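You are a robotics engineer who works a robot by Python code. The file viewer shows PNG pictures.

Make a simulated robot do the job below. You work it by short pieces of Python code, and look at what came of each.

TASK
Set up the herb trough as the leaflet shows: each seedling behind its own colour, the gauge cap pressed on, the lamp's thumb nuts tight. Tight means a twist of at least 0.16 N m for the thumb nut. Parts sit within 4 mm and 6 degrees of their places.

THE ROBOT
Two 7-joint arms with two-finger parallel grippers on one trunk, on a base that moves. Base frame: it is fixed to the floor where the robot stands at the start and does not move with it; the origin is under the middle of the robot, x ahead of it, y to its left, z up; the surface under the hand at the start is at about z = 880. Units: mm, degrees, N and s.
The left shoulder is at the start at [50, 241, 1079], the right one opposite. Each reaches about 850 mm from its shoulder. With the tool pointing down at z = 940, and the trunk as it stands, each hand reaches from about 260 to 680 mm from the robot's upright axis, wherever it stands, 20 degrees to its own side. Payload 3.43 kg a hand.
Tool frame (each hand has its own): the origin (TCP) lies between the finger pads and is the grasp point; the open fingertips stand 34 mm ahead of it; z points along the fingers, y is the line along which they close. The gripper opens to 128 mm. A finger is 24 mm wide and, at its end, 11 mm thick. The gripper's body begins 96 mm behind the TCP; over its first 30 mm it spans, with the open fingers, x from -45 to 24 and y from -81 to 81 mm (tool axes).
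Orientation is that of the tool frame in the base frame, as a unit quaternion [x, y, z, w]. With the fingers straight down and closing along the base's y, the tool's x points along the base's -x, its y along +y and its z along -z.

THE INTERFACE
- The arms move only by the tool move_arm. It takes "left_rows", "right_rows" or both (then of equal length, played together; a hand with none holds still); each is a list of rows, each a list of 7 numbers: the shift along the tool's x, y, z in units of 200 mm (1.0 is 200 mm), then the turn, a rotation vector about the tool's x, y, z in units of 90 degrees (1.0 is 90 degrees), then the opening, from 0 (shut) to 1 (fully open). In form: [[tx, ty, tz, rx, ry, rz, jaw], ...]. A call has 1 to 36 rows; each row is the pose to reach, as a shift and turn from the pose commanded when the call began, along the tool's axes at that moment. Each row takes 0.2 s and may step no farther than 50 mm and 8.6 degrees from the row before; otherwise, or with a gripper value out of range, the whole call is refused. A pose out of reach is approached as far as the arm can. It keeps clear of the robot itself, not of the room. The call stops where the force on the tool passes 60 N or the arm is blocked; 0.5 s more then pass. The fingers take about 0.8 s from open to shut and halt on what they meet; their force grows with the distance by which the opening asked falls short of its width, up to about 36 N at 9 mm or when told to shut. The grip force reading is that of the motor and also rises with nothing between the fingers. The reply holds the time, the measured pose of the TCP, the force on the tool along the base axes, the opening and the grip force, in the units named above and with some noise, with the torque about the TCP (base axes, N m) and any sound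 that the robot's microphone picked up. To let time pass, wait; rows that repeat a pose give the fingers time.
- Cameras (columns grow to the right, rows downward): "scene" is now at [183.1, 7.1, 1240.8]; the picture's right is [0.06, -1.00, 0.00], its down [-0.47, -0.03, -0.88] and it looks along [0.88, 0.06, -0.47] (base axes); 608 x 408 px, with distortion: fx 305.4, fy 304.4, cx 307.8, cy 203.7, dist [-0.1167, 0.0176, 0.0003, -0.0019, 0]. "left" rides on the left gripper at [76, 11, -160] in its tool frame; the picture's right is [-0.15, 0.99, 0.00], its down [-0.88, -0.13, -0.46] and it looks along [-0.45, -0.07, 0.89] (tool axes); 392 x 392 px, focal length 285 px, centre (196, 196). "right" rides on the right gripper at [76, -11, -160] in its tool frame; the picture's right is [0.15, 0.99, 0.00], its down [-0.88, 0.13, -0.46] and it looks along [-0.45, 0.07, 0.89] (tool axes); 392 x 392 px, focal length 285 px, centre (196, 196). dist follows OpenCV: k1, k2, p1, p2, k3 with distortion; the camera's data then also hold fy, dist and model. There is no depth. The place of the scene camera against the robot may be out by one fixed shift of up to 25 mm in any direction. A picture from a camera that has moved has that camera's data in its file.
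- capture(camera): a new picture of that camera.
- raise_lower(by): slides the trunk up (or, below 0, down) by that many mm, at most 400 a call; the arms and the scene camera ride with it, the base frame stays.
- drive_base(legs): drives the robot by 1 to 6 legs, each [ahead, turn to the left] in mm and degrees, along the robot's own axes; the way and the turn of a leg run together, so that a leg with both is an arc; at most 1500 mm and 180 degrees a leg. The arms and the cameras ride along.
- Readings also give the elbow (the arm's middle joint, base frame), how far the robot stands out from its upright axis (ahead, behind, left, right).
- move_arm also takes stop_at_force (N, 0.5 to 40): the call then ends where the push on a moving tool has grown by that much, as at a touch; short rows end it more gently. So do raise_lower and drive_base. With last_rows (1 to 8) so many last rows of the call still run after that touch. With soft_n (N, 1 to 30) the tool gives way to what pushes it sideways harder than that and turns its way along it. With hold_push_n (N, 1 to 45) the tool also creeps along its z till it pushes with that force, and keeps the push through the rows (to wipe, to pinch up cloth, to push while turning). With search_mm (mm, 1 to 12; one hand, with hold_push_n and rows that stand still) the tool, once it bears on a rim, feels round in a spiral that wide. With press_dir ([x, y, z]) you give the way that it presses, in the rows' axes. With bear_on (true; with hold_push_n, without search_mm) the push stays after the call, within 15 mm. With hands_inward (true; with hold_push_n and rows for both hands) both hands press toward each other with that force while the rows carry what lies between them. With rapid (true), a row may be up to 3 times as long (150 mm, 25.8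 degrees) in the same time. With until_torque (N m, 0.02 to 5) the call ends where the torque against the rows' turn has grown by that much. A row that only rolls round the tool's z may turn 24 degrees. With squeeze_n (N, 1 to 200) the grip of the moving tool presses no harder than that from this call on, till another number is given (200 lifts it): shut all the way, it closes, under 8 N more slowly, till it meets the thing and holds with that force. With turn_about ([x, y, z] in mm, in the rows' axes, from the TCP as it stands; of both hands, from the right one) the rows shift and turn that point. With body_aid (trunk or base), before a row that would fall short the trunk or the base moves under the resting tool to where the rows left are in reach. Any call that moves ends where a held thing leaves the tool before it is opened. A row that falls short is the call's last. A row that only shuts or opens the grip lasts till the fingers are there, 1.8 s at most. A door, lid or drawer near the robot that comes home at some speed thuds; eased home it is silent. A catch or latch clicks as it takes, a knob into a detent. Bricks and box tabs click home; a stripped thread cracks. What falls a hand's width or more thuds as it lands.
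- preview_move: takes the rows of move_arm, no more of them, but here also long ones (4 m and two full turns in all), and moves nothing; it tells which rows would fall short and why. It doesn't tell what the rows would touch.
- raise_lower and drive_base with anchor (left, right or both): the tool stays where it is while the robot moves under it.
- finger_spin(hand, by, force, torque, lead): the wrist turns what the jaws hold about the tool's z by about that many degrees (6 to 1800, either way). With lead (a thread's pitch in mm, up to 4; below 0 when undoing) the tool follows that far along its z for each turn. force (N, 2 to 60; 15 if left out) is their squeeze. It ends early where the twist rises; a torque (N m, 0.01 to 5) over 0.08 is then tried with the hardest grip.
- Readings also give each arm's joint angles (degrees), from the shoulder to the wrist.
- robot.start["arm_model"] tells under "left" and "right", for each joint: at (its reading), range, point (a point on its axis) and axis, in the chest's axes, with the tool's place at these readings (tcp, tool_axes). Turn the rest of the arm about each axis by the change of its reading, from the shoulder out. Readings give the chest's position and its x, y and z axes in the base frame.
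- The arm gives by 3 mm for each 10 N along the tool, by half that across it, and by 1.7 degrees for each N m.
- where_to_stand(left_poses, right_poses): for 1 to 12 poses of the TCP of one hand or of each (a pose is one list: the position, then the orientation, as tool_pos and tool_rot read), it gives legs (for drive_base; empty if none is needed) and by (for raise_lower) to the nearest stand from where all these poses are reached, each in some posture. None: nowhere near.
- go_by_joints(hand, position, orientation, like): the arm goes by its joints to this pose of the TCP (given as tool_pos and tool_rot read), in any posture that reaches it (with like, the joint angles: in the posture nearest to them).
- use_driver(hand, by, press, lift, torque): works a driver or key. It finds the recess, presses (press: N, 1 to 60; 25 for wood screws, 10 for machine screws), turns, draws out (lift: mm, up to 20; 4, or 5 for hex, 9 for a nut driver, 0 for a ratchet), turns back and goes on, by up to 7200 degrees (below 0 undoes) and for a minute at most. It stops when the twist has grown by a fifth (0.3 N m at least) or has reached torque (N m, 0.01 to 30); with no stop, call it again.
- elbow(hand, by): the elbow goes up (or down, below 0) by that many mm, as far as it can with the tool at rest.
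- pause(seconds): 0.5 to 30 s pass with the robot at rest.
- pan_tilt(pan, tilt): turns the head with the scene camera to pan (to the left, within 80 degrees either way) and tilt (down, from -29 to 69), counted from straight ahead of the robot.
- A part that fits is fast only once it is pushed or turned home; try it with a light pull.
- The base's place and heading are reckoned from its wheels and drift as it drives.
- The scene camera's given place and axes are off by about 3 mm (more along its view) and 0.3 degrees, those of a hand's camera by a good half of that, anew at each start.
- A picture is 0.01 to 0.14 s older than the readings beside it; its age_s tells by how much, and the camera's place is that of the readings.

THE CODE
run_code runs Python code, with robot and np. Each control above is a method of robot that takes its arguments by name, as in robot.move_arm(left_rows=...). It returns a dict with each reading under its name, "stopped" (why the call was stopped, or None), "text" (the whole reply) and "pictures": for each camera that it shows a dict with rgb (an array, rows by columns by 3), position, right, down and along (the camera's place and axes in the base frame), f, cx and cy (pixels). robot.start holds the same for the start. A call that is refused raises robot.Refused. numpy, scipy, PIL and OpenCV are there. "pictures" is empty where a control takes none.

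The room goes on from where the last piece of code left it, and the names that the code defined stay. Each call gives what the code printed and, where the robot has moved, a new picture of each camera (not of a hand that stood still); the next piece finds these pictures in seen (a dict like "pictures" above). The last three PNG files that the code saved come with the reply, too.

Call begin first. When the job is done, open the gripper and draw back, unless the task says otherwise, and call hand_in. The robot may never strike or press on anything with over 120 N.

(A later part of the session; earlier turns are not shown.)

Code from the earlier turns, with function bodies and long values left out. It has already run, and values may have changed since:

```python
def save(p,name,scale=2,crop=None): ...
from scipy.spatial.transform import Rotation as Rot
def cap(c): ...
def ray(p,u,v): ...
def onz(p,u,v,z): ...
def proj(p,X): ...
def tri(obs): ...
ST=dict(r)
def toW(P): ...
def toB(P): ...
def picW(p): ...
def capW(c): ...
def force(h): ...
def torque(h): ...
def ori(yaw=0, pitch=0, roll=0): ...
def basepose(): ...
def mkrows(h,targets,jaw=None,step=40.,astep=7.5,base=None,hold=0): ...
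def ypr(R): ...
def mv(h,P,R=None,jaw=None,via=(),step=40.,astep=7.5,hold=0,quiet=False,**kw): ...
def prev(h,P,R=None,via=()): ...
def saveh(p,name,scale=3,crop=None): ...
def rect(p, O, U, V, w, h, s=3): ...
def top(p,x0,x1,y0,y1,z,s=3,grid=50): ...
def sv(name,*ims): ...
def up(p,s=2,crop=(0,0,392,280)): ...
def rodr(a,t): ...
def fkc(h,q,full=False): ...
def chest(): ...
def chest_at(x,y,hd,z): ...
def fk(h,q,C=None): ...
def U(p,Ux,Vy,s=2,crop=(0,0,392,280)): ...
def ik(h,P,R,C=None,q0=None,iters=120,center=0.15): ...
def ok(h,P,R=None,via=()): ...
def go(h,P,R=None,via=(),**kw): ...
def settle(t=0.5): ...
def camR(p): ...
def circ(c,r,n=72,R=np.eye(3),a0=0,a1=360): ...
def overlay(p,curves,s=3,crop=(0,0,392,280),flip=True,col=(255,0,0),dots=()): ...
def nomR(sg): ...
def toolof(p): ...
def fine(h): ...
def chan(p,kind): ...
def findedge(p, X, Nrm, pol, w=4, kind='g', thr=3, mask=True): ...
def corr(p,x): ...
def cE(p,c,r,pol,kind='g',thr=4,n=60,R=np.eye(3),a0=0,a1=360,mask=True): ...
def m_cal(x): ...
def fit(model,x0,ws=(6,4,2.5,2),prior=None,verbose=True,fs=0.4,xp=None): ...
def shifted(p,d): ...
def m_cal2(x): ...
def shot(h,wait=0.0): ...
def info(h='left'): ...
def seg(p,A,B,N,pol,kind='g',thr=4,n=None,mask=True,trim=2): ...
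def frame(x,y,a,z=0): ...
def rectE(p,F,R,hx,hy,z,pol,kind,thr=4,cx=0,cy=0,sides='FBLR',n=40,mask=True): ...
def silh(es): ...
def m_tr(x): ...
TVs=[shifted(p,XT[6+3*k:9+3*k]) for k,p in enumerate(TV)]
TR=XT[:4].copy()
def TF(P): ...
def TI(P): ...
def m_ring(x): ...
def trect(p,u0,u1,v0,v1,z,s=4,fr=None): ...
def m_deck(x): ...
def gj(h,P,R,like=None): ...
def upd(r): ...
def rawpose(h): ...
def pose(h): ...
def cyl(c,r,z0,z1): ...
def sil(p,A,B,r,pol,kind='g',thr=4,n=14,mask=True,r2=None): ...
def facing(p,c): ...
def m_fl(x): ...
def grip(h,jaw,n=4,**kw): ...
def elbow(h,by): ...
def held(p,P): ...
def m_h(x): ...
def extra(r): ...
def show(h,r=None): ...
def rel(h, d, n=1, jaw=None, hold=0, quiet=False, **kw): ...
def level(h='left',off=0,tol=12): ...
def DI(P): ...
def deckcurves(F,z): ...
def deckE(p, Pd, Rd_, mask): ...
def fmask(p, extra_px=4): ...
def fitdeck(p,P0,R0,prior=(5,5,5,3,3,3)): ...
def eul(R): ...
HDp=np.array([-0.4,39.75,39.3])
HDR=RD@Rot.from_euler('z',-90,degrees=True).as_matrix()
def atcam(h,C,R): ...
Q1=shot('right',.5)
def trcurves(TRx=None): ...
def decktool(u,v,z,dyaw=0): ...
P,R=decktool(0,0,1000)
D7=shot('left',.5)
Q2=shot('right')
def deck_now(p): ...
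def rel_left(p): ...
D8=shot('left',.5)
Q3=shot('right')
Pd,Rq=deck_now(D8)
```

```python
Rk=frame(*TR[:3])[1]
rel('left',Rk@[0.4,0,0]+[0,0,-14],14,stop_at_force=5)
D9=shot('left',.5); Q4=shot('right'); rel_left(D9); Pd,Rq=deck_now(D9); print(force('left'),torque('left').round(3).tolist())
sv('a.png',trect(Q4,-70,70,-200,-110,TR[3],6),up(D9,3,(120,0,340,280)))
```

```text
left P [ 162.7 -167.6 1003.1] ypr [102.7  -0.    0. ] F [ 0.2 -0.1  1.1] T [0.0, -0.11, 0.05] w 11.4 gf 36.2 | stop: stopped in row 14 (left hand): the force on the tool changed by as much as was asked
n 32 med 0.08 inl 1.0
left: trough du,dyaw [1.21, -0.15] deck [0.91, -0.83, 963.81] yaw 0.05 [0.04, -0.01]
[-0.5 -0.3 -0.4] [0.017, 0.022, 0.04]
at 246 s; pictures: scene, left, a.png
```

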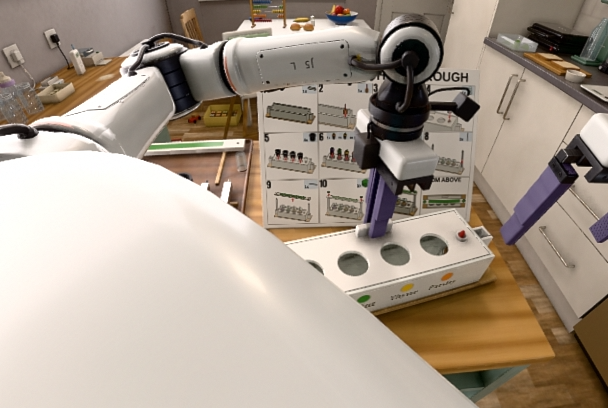

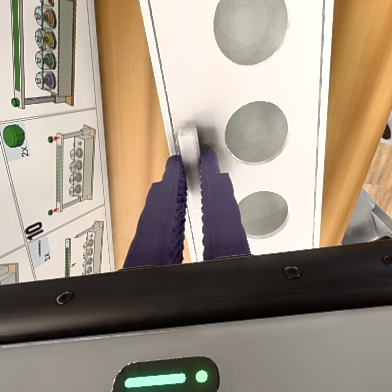

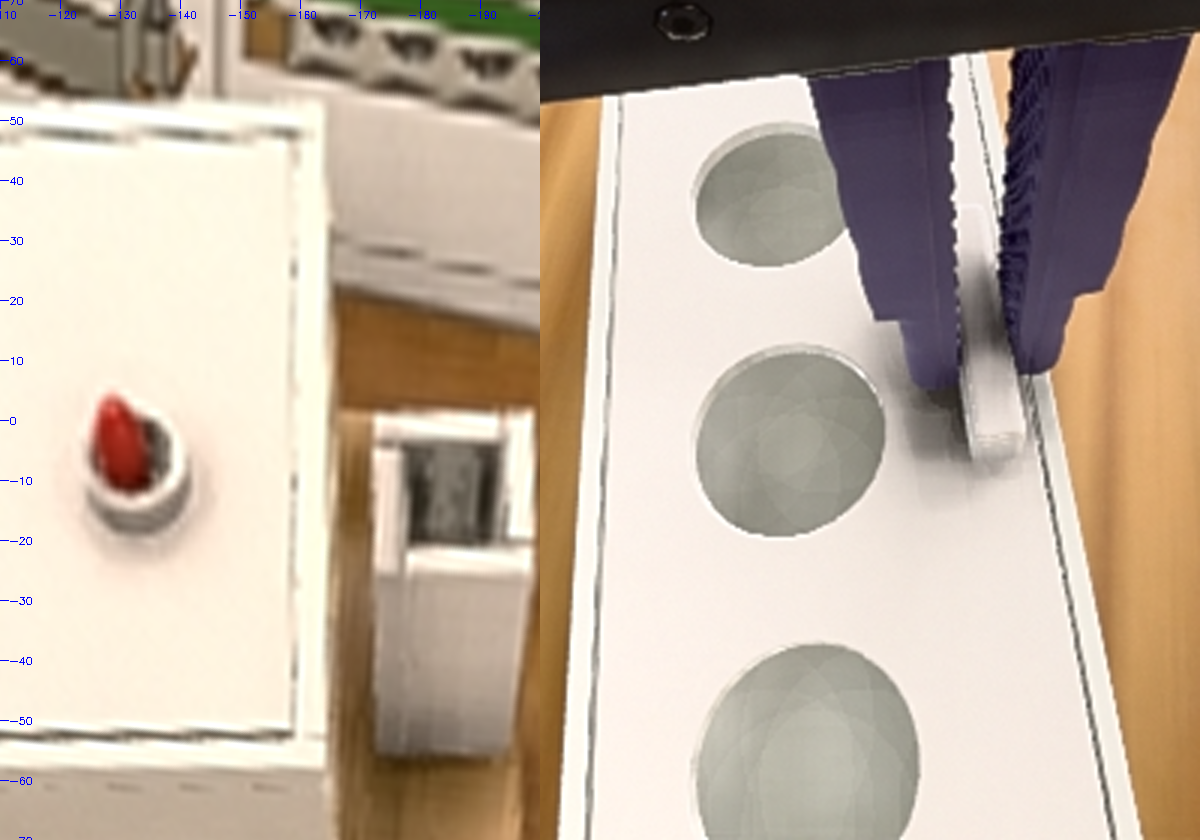

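```python
grip('left',0.22,3)
rel('left',[0,0,55],4); grip('left',1.0,4)
go('left',[110,-80,1060],ori(103,0),quiet=True); E1=shot('left',.5); info()
go('left',[150,-270,1040],ori(20,0),quiet=True); E2=shot('left',.5); info()
go('left',[135,-275,1040],ori(103,0),quiet=True); E3=shot('left',.5); info()
sv('a.png',up(E1),up(E2)); sv('b.png',trect(E1,-70,70,100,210,965.3,4.5),trect(E2,-70,70,-210,-100,965.3,4.5),trect(E3,-70,70,-210,-100,965.3,4.5))
```

```text
left P [ 162.2 -168.1 1001.7] ypr [102.8  -0.    0. ] F [-0.3 -0.3 -0.2] T [0.04, 0.0, 0.01] w 28.3 gf 0.1 | stop: None
left P [ 160.9 -167.3 1056.1] ypr [102.7  -0.1  -0.1] F [0.4 1.4 0. ] T [-0.02, -0.03, 0.03] w 28.3 gf 0.0 | stop: None
left P [ 160.8 -167.2 1056.3] ypr [102.7  -0.1  -0.1] F [-0.5 -0.1 -0.5] T [0.0, -0.01, 0.01] w 128.0 gf 0.1 | stop: None
  q [85.8, 70.0, -65.8, 132.7, -77.0, 105.8, 39.0] elbow [ 218.6  187.4 1211.5]
  q [87.5, 38.3, -74.8, 93.2, -91.1, 103.6, -53.3] elbow [ 215.7   14.2 1205.8]
  q [89.0, 37.5, -78.4, 94.8, -89.9, 100.9, 31.7] elbow [ 215.8   12.1 1218.3]
at 259 s; pictures: scene, left, a.png, b.png
```

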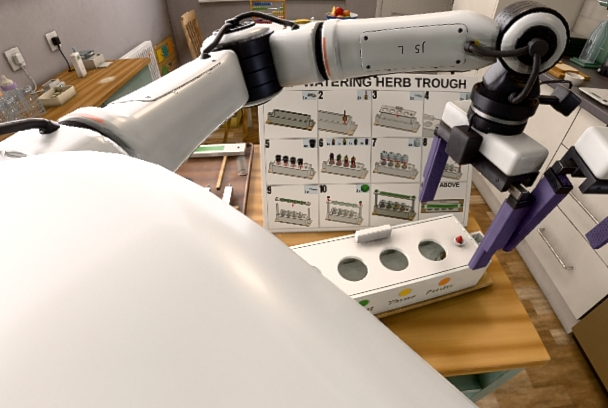

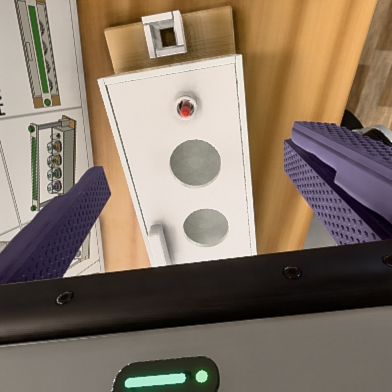

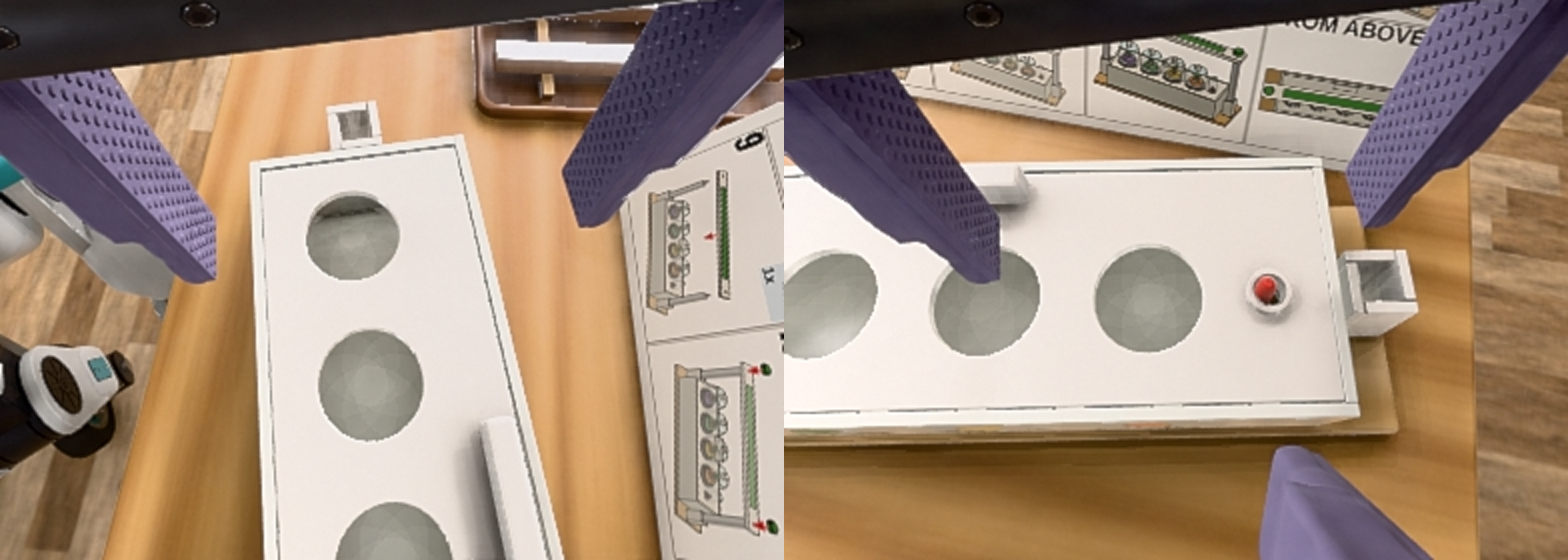

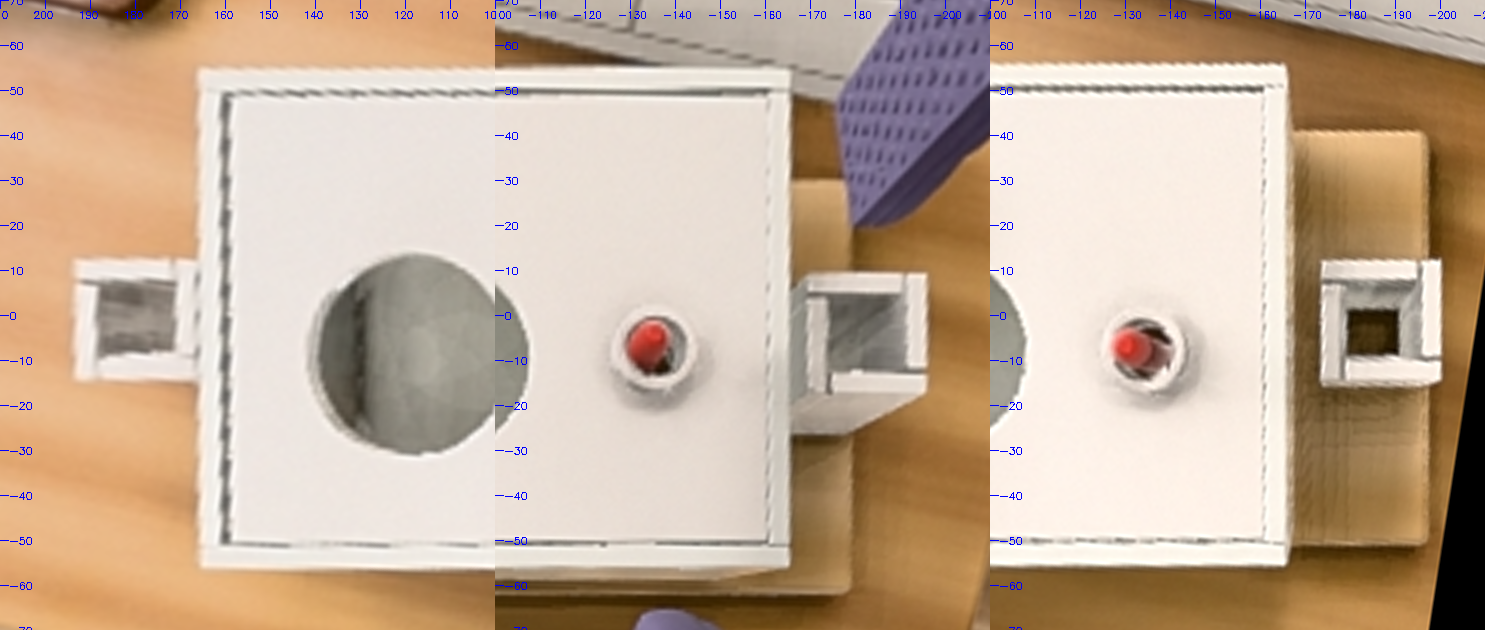

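```python
settle(); show('left'); show('right'); print(chest()[0],basepose())
go('left',[150,-200,1050],ori(103,0))
go('right',[-40,-450,1110],ori(-20,10)); info('right')
```

```text
left P [ 135.4 -273.9 1040.5] ypr [102.3  -0.1   0.1] F [-0.3  4.7  1.3] T [-0.19, 0.01, -0.32] w 127.9 gf 0.1 | stop: None
right P [  63.9 -385.5 1076.2] ypr [-2.1  9.9 -0. ] F [ 1.2 -3.6 -0.2] T [-0.02, -0.01, 0.01] w 127.3 gf 0.0 | stop: None
[-301.3   -0.8 1218.6] (np.float64(-299.42111432362987), np.float64(-2.8924552193263353), np.float64(-52.0))
left P [ 149.2 -199.9 1049.2] ypr [103.5   0.1  -0.1] F [ 0.7 -0.  -0.3] T [-0.0, 0.03, 0.04] w 128.0 gf 0.0 | stop: None
right P [ -38.9 -449.  1108.9] ypr [-19.9  10.   -0.2] F [-0.4  0.7 -0.1] T [0.01, 0.01, 0.03] w 128.0 gf 0.1 | stop: None
  q [116.1, 22.6, -104.2, 86.5, -70.8, 79.5, -151.1] elbow [-374.5 -459.2 1342.3]
at 262 s; pictures: scene, right, left
```

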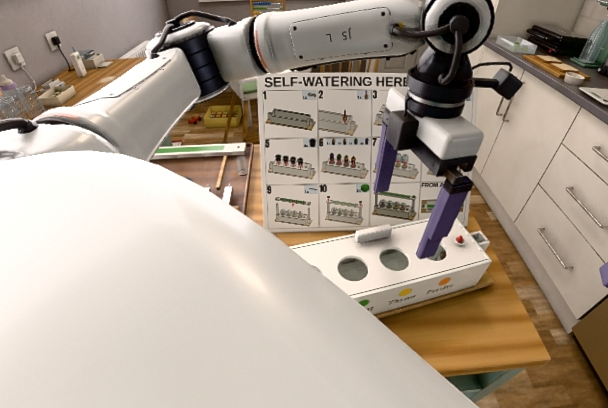

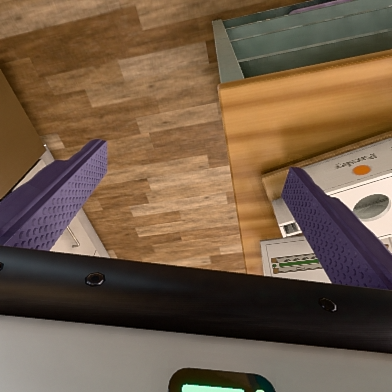

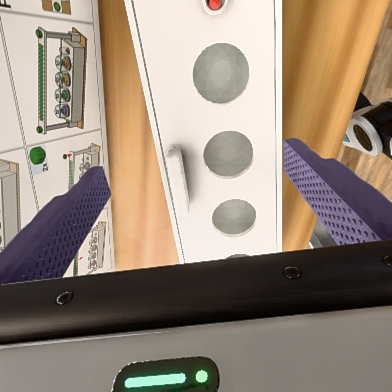

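```python
LBR,e=tri([U(TVs[2],492,135,3),U(TVs[3],665,278),U(TVs[1],1362,135)]); print('leaflet BR',LBR,e)
print('bottom edge',onz(*U(TVs[0],225,267),LBR[2]),onz(*U(TVs[5],925,315,3),LBR[2]))
from scipy.spatial import cKDTree
def boxpts(x0,x1,y0,y1,z0,z1,d=12):
    g=[np.linspace(a,b,max(2,int(np.ceil(abs(b-a)/d))+1)) for a,b in((x0,x1),(y0,y1),(z0,z1))]
    X=np.stack(np.meshgrid(*g),-1).reshape(-1,3)
    s=np.zeros(len(X),bool)
    for i in range(3): s|=(X[:,i]==g[i][0])|(X[:,i]==g[i][-1])
    return X[s]
def handpts(h,w):
    sg=1 if h=='left' else -1; o=[]
    for s in(1,-1):
        o+=[boxpts(-12,12,s*w/2,s*(w/2+11),12,34,6),boxpts(-12,12,s*w/2,s*(w/2+19),-96,12,10)]
    o+=[boxpts(-45,24,-81,81,-170,-96,15),boxpts(50,112,11*sg-22,11*sg+22,-210,-145,15),boxpts(-45,45,-45,45,-290,-170,22)]
    return np.vstack(o)
def sdbox(X,c,R,half):
    q=np.abs((X-c)@R)-half; return np.linalg.norm(np.maximum(q,0),axis=1)+np.minimum(q.max(1),0)
def sdcyl(X,c,r,z0,z1):
    q=np.stack([np.linalg.norm(X[:,:2]-c[:2],axis=1)-r,np.abs(X[:,2]-(z0+z1)/2)-(z1-z0)/2],1); return np.linalg.norm(np.maximum(q,0),axis=1)+np.minimum(q.max(1),0)
ITEMS={ # name: [x,y,r,z0,z1]
'cupA':[252.8,340.5,25,885,937],'cupB':[328,357,25,885,937],'cupC':[287.6,208.8,25,885,937],'cupD':[347.4,201.3,25,885,937],
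'orange':[273.5,277,19,885,965],'yellow':[250,397,19,885,965],'purple':[189,338,19,885,965],'green':[200,480,19,885,965],
'dome1':[331,279,29,885,958],'dome2':[205,232,29,885,958],'dome3':[279.4,468,29,885,958],'dome4':[190,405,29,885,958],
'nut1':[347.9,488.3,13,885,902],'nut2':[344.3,422.9,13,885,902],'cap':[450,91,12,885,930]}
BOXES={}
def setboxes():
    F,R=frame(*TR[:3]); BOXES['trough']=(F([0,0,922]),R,np.array([56,166,43.5])); BOXES['sockets']=(F([0,0,918]),R,np.array([14,200,38])); BOXES['handle']=(F([39.5,0,975]),R,np.array([6.5,30,10]))
    Rl=Rot.from_euler('y',20,degrees=True).as_matrix(); B=TF(LEAF_T)
    BOXES['leaflet']=(B+[0,200,0]+Rl@[4,0,150],Rl,np.array([4,203,150]))
LEAF_T=TI(LBR); setboxes()
BOXES['table']=(np.array([300,50,440.]),np.eye(3),np.array([325,500,445.]))
BOXES['lamp']=(np.array([531,298,897.]),frame(0,0,2)[1],np.array([21,200,11.])); BOXES['post1']=(np.array([277,154,898.]),frame(0,0,2)[1],np.array([112,9,12.])); BOXES['post2']=(np.array([278,105,898.]),frame(0,0,2)[1],np.array([112,9,12.]))
HELD={'left':None,'right':None}
def clearance(h,targets,w=None,skip=()):
    w=max(ST[h+'_grip_width'],w or 0); H=handpts(h,w)
    if HELD[h] is not None: H=np.vstack([H,HELD[h]])
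    o='right' if h=='left' else 'left'; Po,Ro=pose(o); tree=cKDTree(handpts(o,ST[o+'_grip_width'])@Ro.T+Po)
    P0,R0=pose(h); best={}
    for r in mkrows(h,targets,None,10,4):
        R=R0@Rot.from_rotvec(np.radians(np.array(r[3:6])*90)).as_matrix(); P=P0+R0@np.array(r[:3])*200; X=H@R.T+P
        d={'otherhand':tree.query(X)[0].min()-12}
        for n,(c,Rb,half) in BOXES.items(): d[n]=sdbox(X,c,Rb,half).min()
        for n,v in ITEMS.items(): d[n]=sdcyl(X,np.array(v[:2]),*v[2:]).min()
        for n in d:
            if n not in skip: best[n]=min(best.get(n,1e9),d[n])
    return {n:round(float(v),1) for n,v in sorted(best.items(),key=lambda t:t[1]) if v<20}
def go(h,P,R=None,via=(),skip=(),margin=4,**kw):
    c=clearance(h,list(via)+[(P,R)],128*(kw.get('jaw') or 0),skip)
    if c and min(c.values())<margin: raise RuntimeError('too near: '+str(c))
    g,t=ok(h,P,R,via)
    if not g: raise RuntimeError('not in reach: '+t)
    if c and not kw.get('quiet'): print('   near',c)
    r=mv(h,P,R,via=via,**kw)
    if r['stopped'] and not kw.get('stop_at_force'): raise RuntimeError(r['stopped'])
    return r
level(); go('left',[200,-60,1050],ori(100,0),quiet=True)
level(); go('left',[240,80,1050],ori(95,0),quiet=True,via=[([205,20,1050],ori(95,0))]); info()
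go('left',[430,120,1010],ori(92,0),via=[([280,130,1050],ori(95,0))]); info(); K1=shot('left',.5)
sv('a.png',up(K1,3))
```

```text
leaflet BR [ 249.8 -397.3  889.7] [0.0, 0.0, 0.0]
bottom edge [245.7  -5.3 889.7] [247.3  -2.  889.7]
  q [85.8, 106.2, -72.7, 122.2, -82.0, 100.6, -16.1] elbow [ 115.6  350.1 1227.1]
Traceback (most recent call last):
  File "code57", line 59, in <module>
    go('left',[430,120,1010],ori(92,0),via=[([280,130,1050],ori(95,0))]); info(); K1=shot('left',.5)
    ~~^^^^^^^^^^^^^^^^^^^^^^^^^^^^^^^^^^^^^^^^^^^^^^^^^^^^^^^^^^^^^^^^^^
  File "code57", line 50, in go
    if c and min(c.values())<margin: raise RuntimeError('too near: '+str(c))
                                     ^^^^^^^^^^^^^^^^^^^^^^^^^^^^^^^^^^^^^^^
RuntimeError: too near: {'leaflet': 3.9}
at 264 s; pictures: scene, left
```

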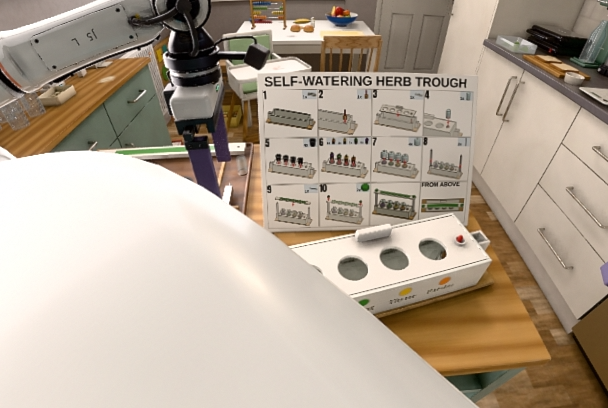

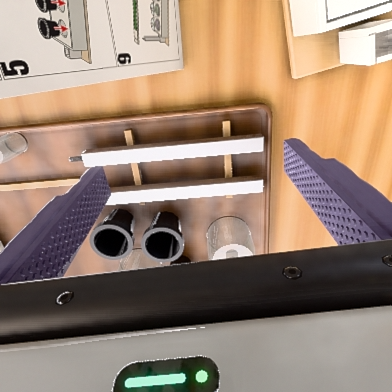

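```python
go('left',[300,170,1050],ori(30,0),quiet=True)
go('left',[435,130,1000],ori(10,0),via=[([420,170,1040],ori(15,0))]); info(); K1=shot('left',.5)
go('left',[410,125,985],ori(-5,25)); info(); K2=shot('left',.5)
go('left',[450,150,1010],ori(60,0,-18),via=[([430,170,1020],ori(20,10))]); info(); K3=shot('left',.5)
def around(p,X,half=40,s=5,curves=(),col=(255,0,0)):
    uv=proj(p,X)[0]; H,W_=p['rgb'].shape[:2]; a=np.clip(uv-half,0,[W_-2*half,H-2*half]).astype(int); crop=(a[0],a[1],a[0]+2*half,a[1]+2*half); around.crop=crop
    return overlay(p,curves,s,crop,flip=p['cam']!='scene',col=col)
sv('a.png',*[around(p,[450,91,908],45,6) for p in (K1,K2,K3)])
```

```text
left P [ 436.   129.5 1000.2] ypr [10.   0.3 -0. ] F [ 0.1 -0.1  0.8] T [-0.03, -0.0, -0.01] w 128.0 gf 0.1 | stop: None
  q [78.6, 89.9, -74.2, 72.5, -91.6, 93.8, -135.4] elbow [ 178.7  283.4 1213.2]
left P [409.8 123.7 985.7] ypr [-4.9 24.9  0.1] F [-0.4  0.2  0.6] T [0.03, -0.01, -0.02] w 128.0 gf 0.0 | stop: None
  q [75.0, 108.7, -81.4, 108.0, -106.7, 66.8, -128.1] elbow [ 110.7  353.2 1231. ]
left P [ 449.7  149.7 1008.2] ypr [ 60.    0.2 -18. ] F [ 0.  -1.  -0.6] T [0.0, 0.0, 0.03] w 128.0 gf 0.0 | stop: None
  q [78.2, 103.8, -77.2, 85.9, -88.9, 73.6, -85.4] elbow [ 131.4  337.9 1224.9]
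at 273 s; pictures: scene, left, a.png
```

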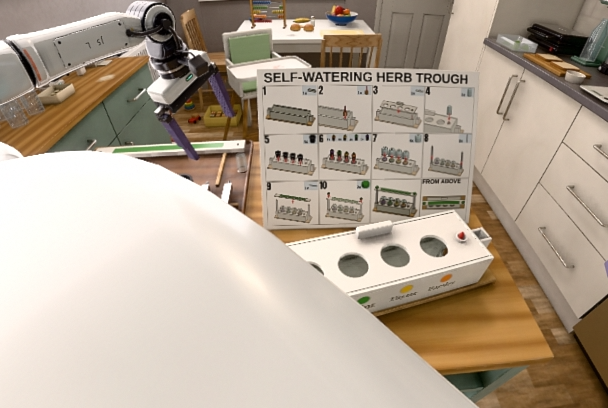

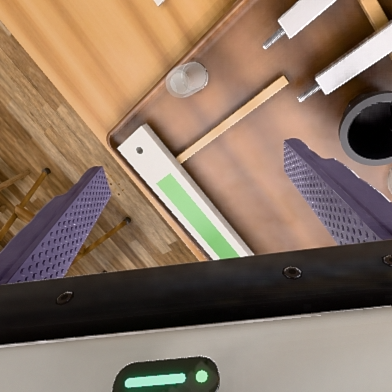

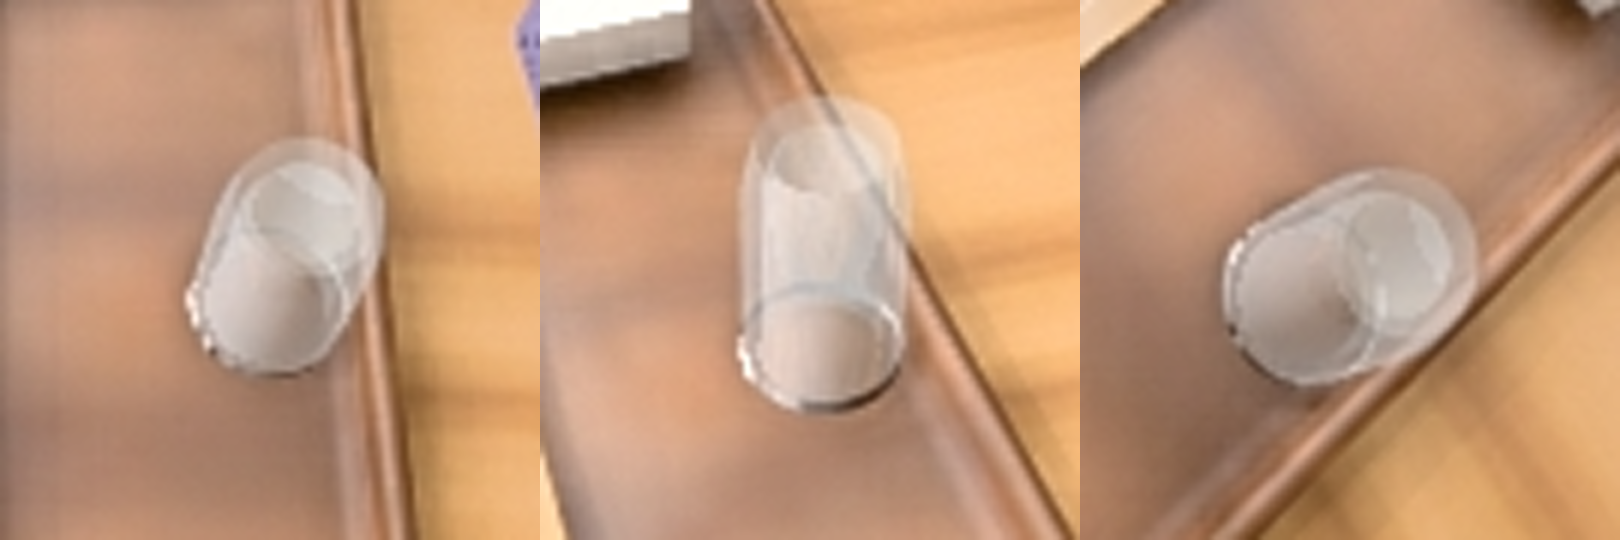

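```python
KV=[K1,K2,K3]; ob_b=[];ob_t=[]
for p,b,t in zip(KV,[(270,300),(822-540,348),(1305-1080,303)],[(305,208),(828-540,150),(1398-1080,245)]):
    around(p,[450,91,908],45,6); ob_b.append(U(p,*b,6,around.crop)); ob_t.append(U(p,*t,6,around.crop))
Xb,e=tri(ob_b);print(Xb,e);Xt,e=tri(ob_t);print(Xt,e)
def m_cap(x):
    o=[]
    for k,p in enumerate(KV):
        p=shifted(p,x[6+3*k:9+3*k]); c=x[:2]; a=facing(p,[*c,900])
        o+=sil(p,[*c,x[3]+4],[*c,x[4]-10],x[2],-1,'b',3,mask=False)
        o.append(cE(p,[*c,x[4]],x[5],-1,'b',3,20,a0=a+120,a1=a+240,mask=False))
        o.append(cE(p,[*c,x[3]],x[2],1,'rb',3,20,a0=a-70,a1=a+70,mask=False))
    return o
x=fit(m_cap,np.r_[Xb[:2],12,Xb[2],Xt[2],10.5,np.zeros(9)],ws=(3,2),prior=[10]*6+[.5]*9); print(x.round(1)); XK=x
cs=[circ([*x[:2],x[3]],x[2]),circ([*x[:2],x[4]],x[5])]
sv('a.png',*[around(shifted(p,x[6+3*k:9+3*k]),[450,91,908],45,6,cs) for k,p in enumerate(KV)])
```

```text
[449.5  87.8 888.3] [1.0, 0.4, 1.0]
[448.9  89.  932.1] [0.8, 0.7, 1.2]
n 197 med 0.13 inl 0.98
[449.   88.5  12.5 888.1 933.1  10.4  -0.5   0.5  -0.2   0.1   0.    0.    0.4  -0.5   0.2]
at 273 s; pictures: a.png
```

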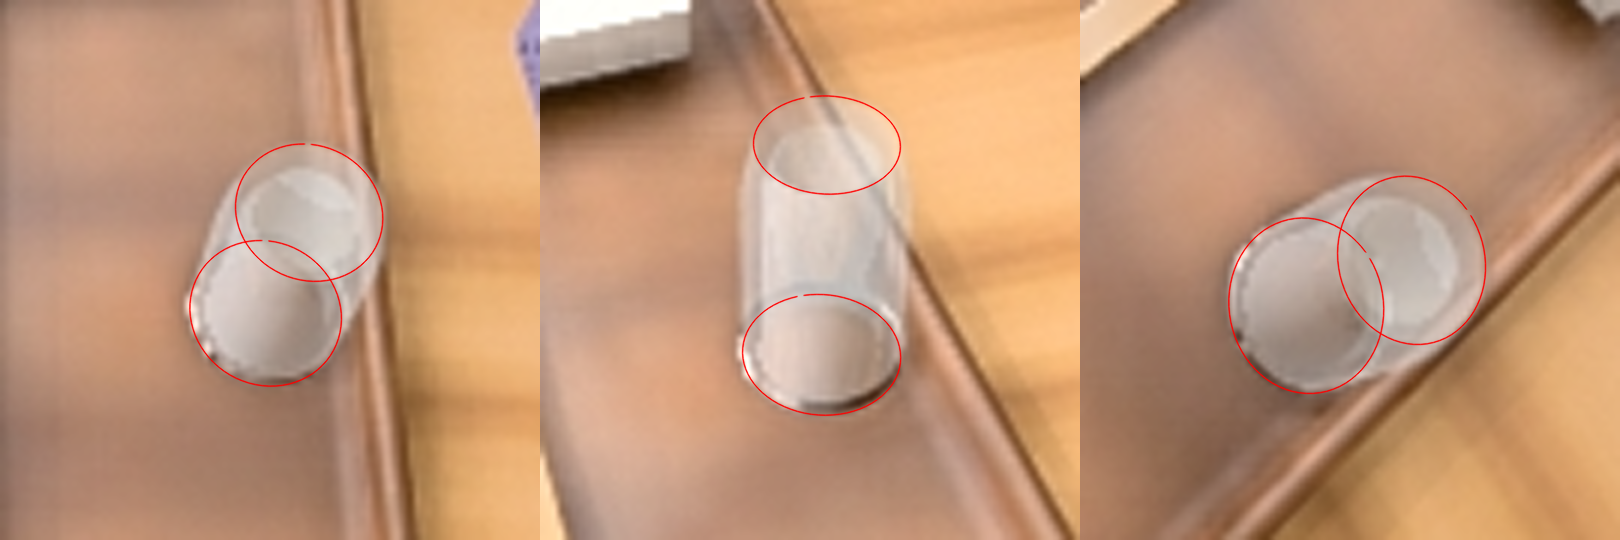

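```python
KP=np.array([449,88.5]); Rk_=ori(15,0)
go('left',[447,110,1000],Rk_,jaw=0.32,via=[([445,140,1010],ori(25,0))])
go('left',np.r_[KP,975],Rk_,skip=('cap',),step=15); K4=shot('left',.5)
go('left',np.r_[KP,938],Rk_,skip=('cap',),step=8,stop_at_force=4)
K5=shot('left',.5)
sv('a.png',*[around(p,[*KP,915],55,6,cs) for p in (K4,K5)])
```

```text
left P [ 447.   109.8 1000.7] ypr [15.1 -0.2 -0.1] F [-0.1 -0.1  0.3] T [0.01, -0.02, 0.0] w 40.8 gf 0.0 | stop: None
left P [448.7  89.6 974.6] ypr [14.7 -0.2 -0.2] F [-0.2 -0.5  0.2] T [0.01, -0.01, -0.02] w 40.8 gf 0.1 | stop: None
   near {'table': 19.0}
left P [449.3  89.3 939.5] ypr [14.9  0.3  0.2] F [-0.3 -0.5 -0.4] T [0.01, 0.0, 0.01] w 40.8 gf 0.1 | stop: None
at 279 s; pictures: scene, left, a.png
```

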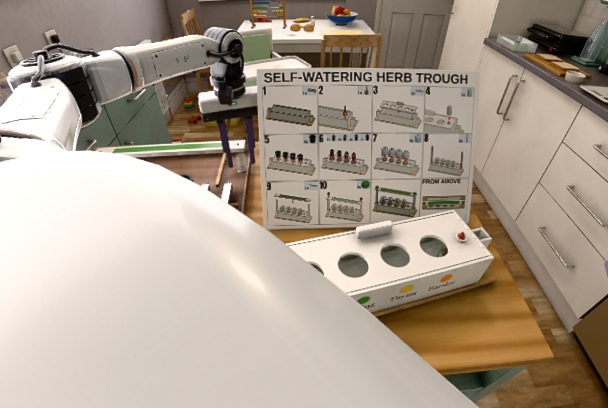

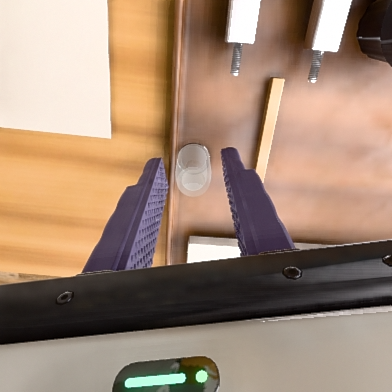

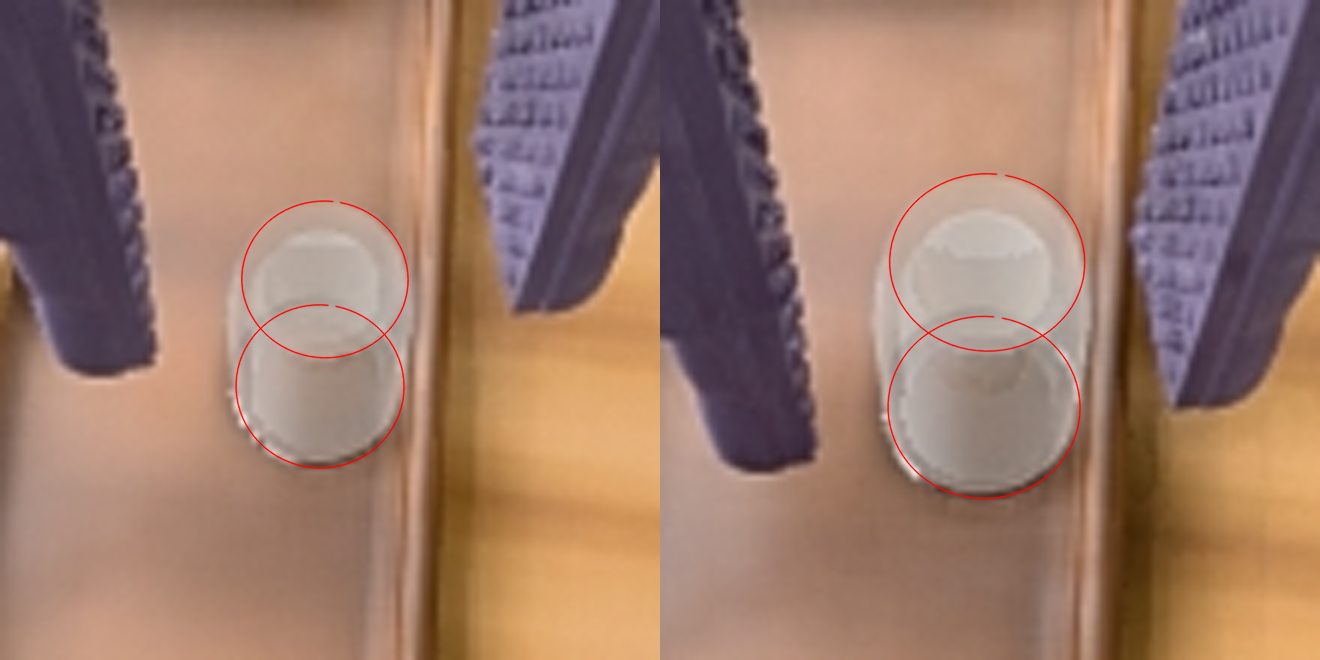

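```python
grip('left',0.0,4,squeeze_n=25); K6=shot('left',.5)
rel('left',[0,0,50],4); K7=shot('left',.5)
ITEMS.pop('cap')
def m_caph(x,p):
    b=held(p,[x[0],x[1],HK[2]]); Rt=p['tool'][1]; t=held(p,[x[0],x[1],HK[2]-45]); m=held(p,[x[0],x[1],HK[2]-12]); a=180
    return sil(p,b,m,12.5,-1,'b',3,mask=False,n=6)+[cE(p,t,10.4,-1,'b',3,20,R=Rt,a0=130,a1=230,mask=False),cE(p,b,12.5,1,'rb',3,20,R=Rt,a0=-70,a1=70,mask=False)]
HK=K6['tool'][1].T@(np.r_[KP,888.1]-K6['tool'][0]); print(HK)
for p in (K6,K7): print(fit(lambda x:m_caph(x,p),HK[:2],ws=(2,1.5)).round(2).tolist())
HK[1]=0
sv('a.png',*[around(p,held(p,[0,0,25]),55,6,[circ(held(p,HK),12.5),circ(held(p,HK-[0,0,45]),10.4)]) for p in (K6,K7)])
```

```text
left P [449.2  89.3 939.3] ypr [14.9  0.3  0.1] F [-0.3 -0.8 -1.2] T [-0.02, -0.01, 0.01] w 22.5 gf 24.2 | stop: None
left P [448.3  88.  990.2] ypr [15.   0.3  0.1] F [-0.1  0.2 -0.6] T [-0.01, 0.04, -0.02] w 22.5 gf 24.0 | stop: None
[ 0.7 -0.8 51.2]
n 52 med 0.24 inl 0.81
[0.49, -0.33]
n 47 med 0.26 inl 0.89
[0.44, -0.07]
at 283 s; pictures: scene, left, a.png
```

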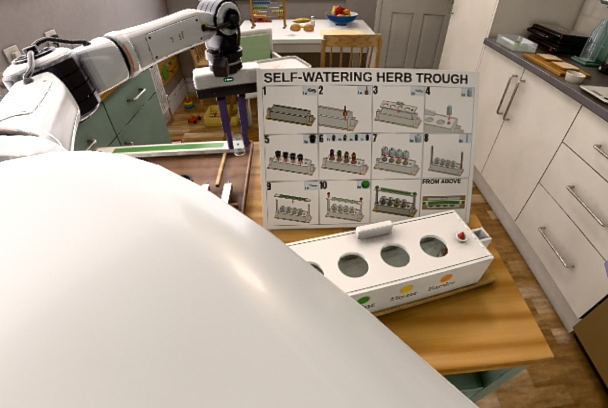

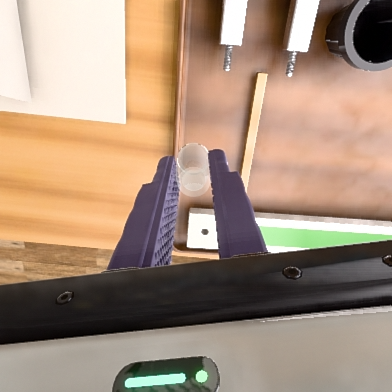

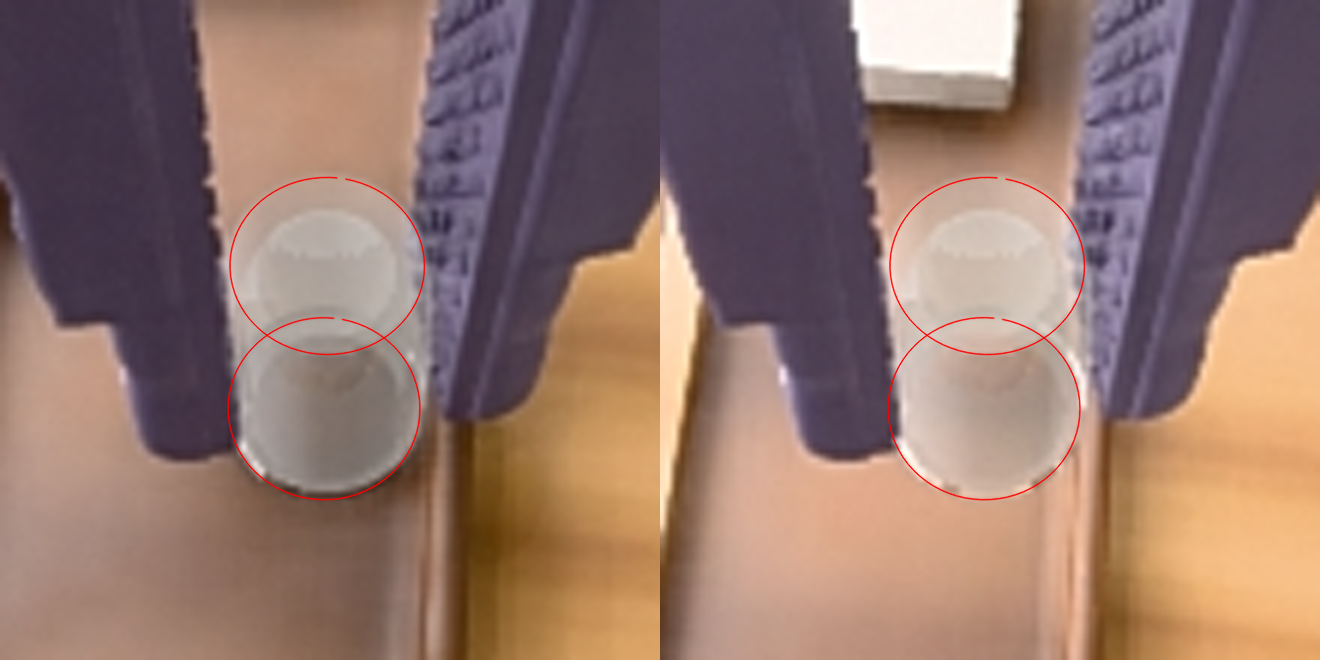

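```python
HK=np.array([0.45,0,51.2]); HELD['left']=boxpts(-12,12,-12,12,6,51,6)
go('left',[420,150,1050],ori(15,0),quiet=True)
go('left',[245,110,1050],ori(15,0),quiet=True,via=[([290,150,1050],ori(15,0))]); level()
go('left',[205,0,1050],ori(13,0),quiet=True); level()
Rg_=ori(TR[2],0); GAU=np.array([-8,-134.5])
go('left',TF([*GAU,997])-Rg_@HK,Rg_,via=[([170,-200,1052],Rg_)]); info()
K8=shot('left',.5)
def deckfit_E(p,x,M,z=964.5,nip=True):
    F,R=frame(*TF([x[0],x[1],0])[:2],TR[2]+x[2]); o=[]
    for i in range(4):
        c=F([-8,119.7-68*i,z]); a=facing(p,c)
        o.append(cE(p,c,22.5,1,'g',3,30,a0=a-90,a1=a+90,mask=M))
    o+=silh(rectE(p,F,R,55.6,165.28,z+0.8,-1,'b',8,n=80,mask=M))
    return o
def locdeck(p,verbose=True):
    M=fmask(p); x=fit(lambda x:deckfit_E(p,x,M),[0,0,0],ws=(4,2.5,1.5),prior=[5,5,1],verbose=verbose); return x
x=locdeck(K8); print(x.round(2).tolist())
F,R=frame(*TF([x[0],x[1],0])[:2],TR[2]+x[2])
sv('a.png',overlay(K8,[circ(F([-8,-134,972.5]),6),circ(F([-8,-134,972.5]),9),circ(F([-8,-84.3,964.5]),22.5),circ(held(K8,HK),12.5)],7,(140,80,300,200)))
```

```text
near {'handle': 15.5}
left P [ 144.3 -306.8 1049. ] ypr [12.7 -0.   0. ] F [ 0.6 -0.1  0.4] T [-0.02, -0.01, -0.02] w 22.5 gf 24.1 | stop: None
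  q [94.0, 31.2, -79.8, 83.8, -87.9, 102.6, -62.0] elbow [ 200.7  -17.7 1217.7]
n 137 med 0.27 inl 0.87
[0.26, -0.5, -0.29]
at 291 s; pictures: scene, left, a.png
```

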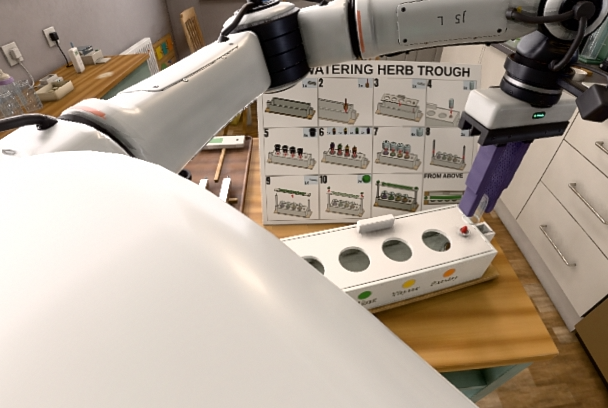

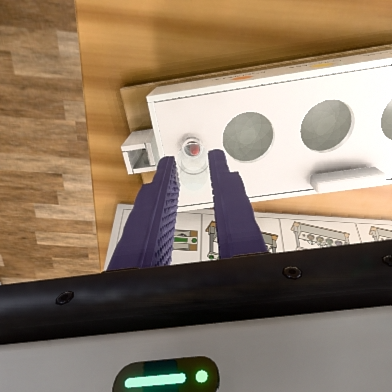

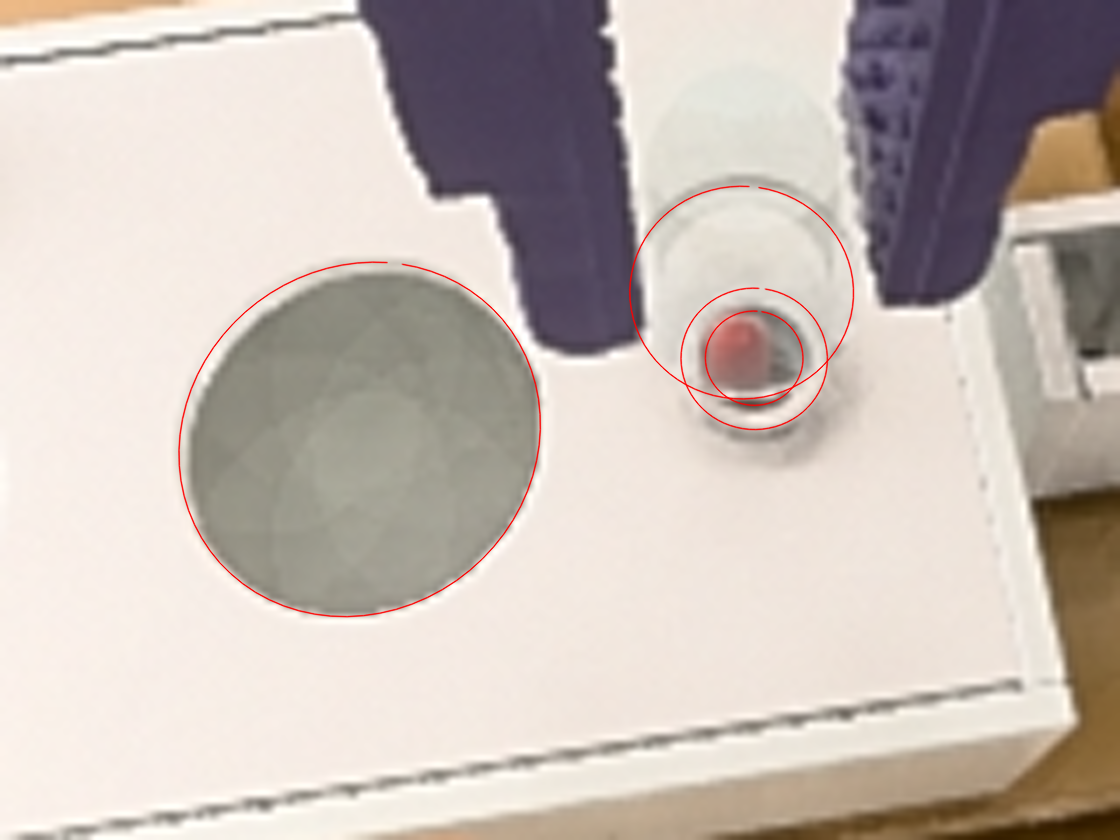

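```python
NP=F([-8,-134,0])
mv('left',NP+[0,0,976.5]-Rg_@HK,Rg_,step=4,stop_at_force=3)
K9=shot('left',.5); x=locdeck(K9); F,R=frame(*TF([x[0],x[1],0])[:2],TR[2]+x[2]); NP=F([-8,-134,0])
print(x.round(2).tolist(),'cap-nipple',(held(K9,HK)-NP)@R)
sv('a.png',around(K9,held(K9,HK),40,10,[circ(NP+[0,0,972.5],6),circ(NP+[0,0,972.5],9),circ(held(K9,HK),12.5)]),around(K9,held(K9,HK),40,10))
```

```text
left P [ 144.5 -307.6 1026.3] ypr [12.8 -0.   0.1] F [-0.7  0.  -0.7] T [-0.03, 0.03, -0.01] w 22.5 gf 23.8 | stop: None
n 114 med 0.43 inl 0.75
[0.18, 0.58, -0.47] cap-nipple [  0.7  -0.1 975.2]
at 293 s; pictures: scene, left, a.png
```

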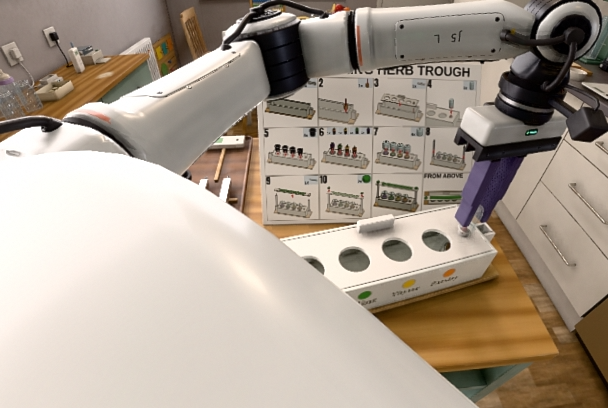

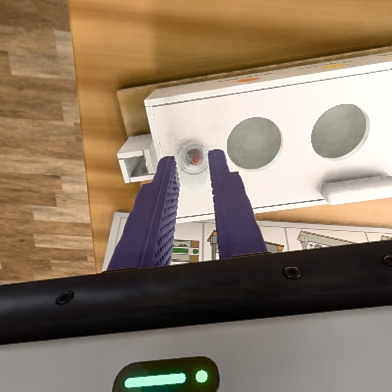

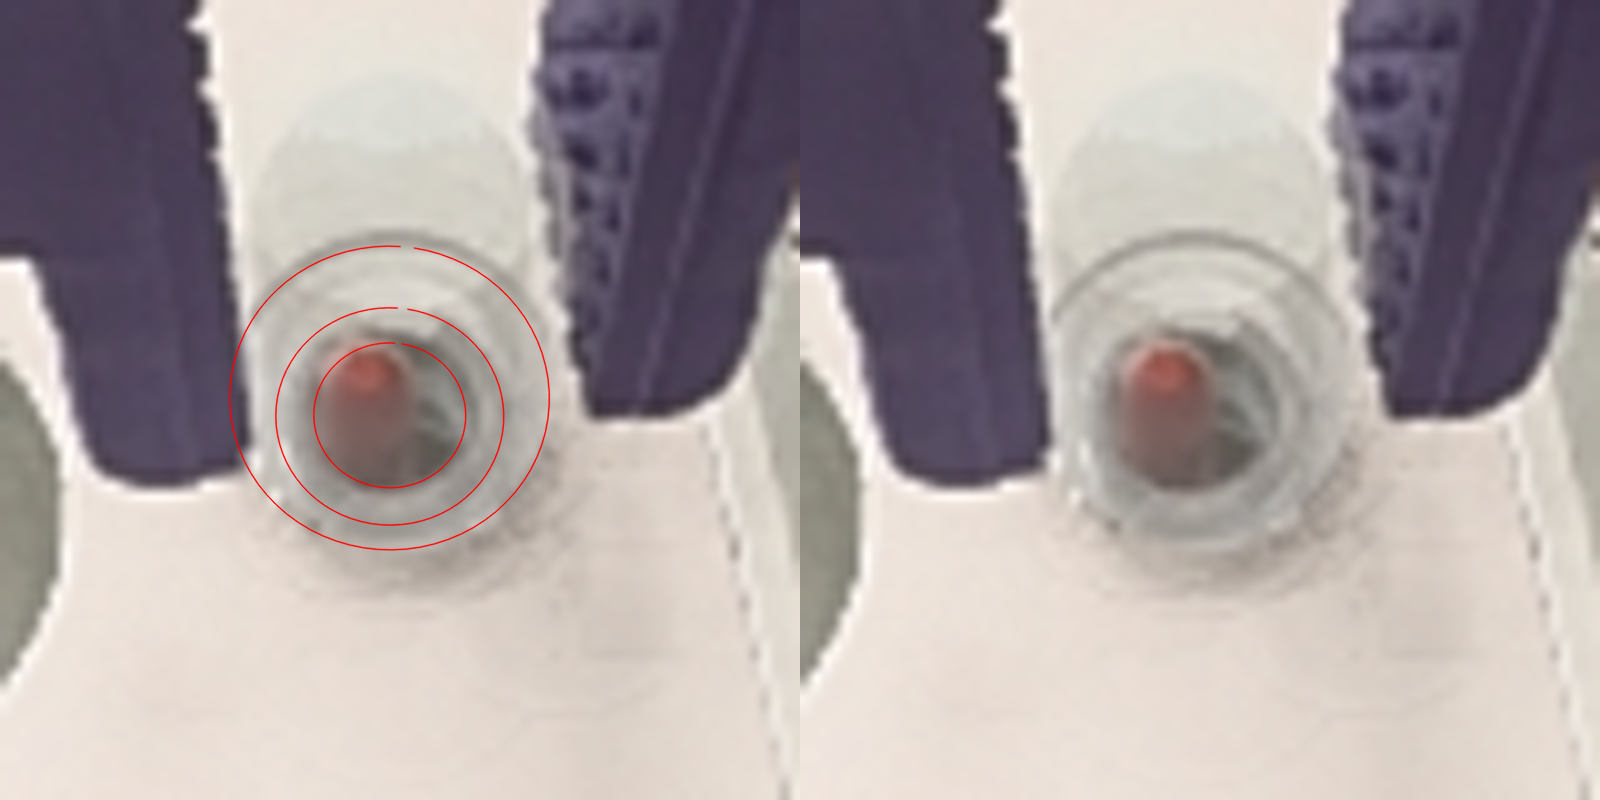

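```python
rel('left',R@[-0.3,-0.2,0]+[0,0,-14],14,stop_at_force=4)
K10=shot('left',.5); print('cap bottom z',held(K10,HK)[2],force('left'),torque('left').round(3).tolist())
sv('a.png',around(K10,held(K10,HK),40,10))
```

```text
left P [ 145.1 -308.6 1015.3] ypr [12.7  0.   0.3] F [ 0.2 -0.8 -0.5] T [0.11, -0.05, 0.02] w 22.5 gf 23.9 | stop: stopped in row 14 (left hand): the force on the tool changed by as much as was asked
    ['heard: snap']
cap bottom z 964.0422299081871 [ 0.2  0.7 -0.4] [0.238, -0.052, 0.03]
at 297 s; pictures: scene, left, a.png
```

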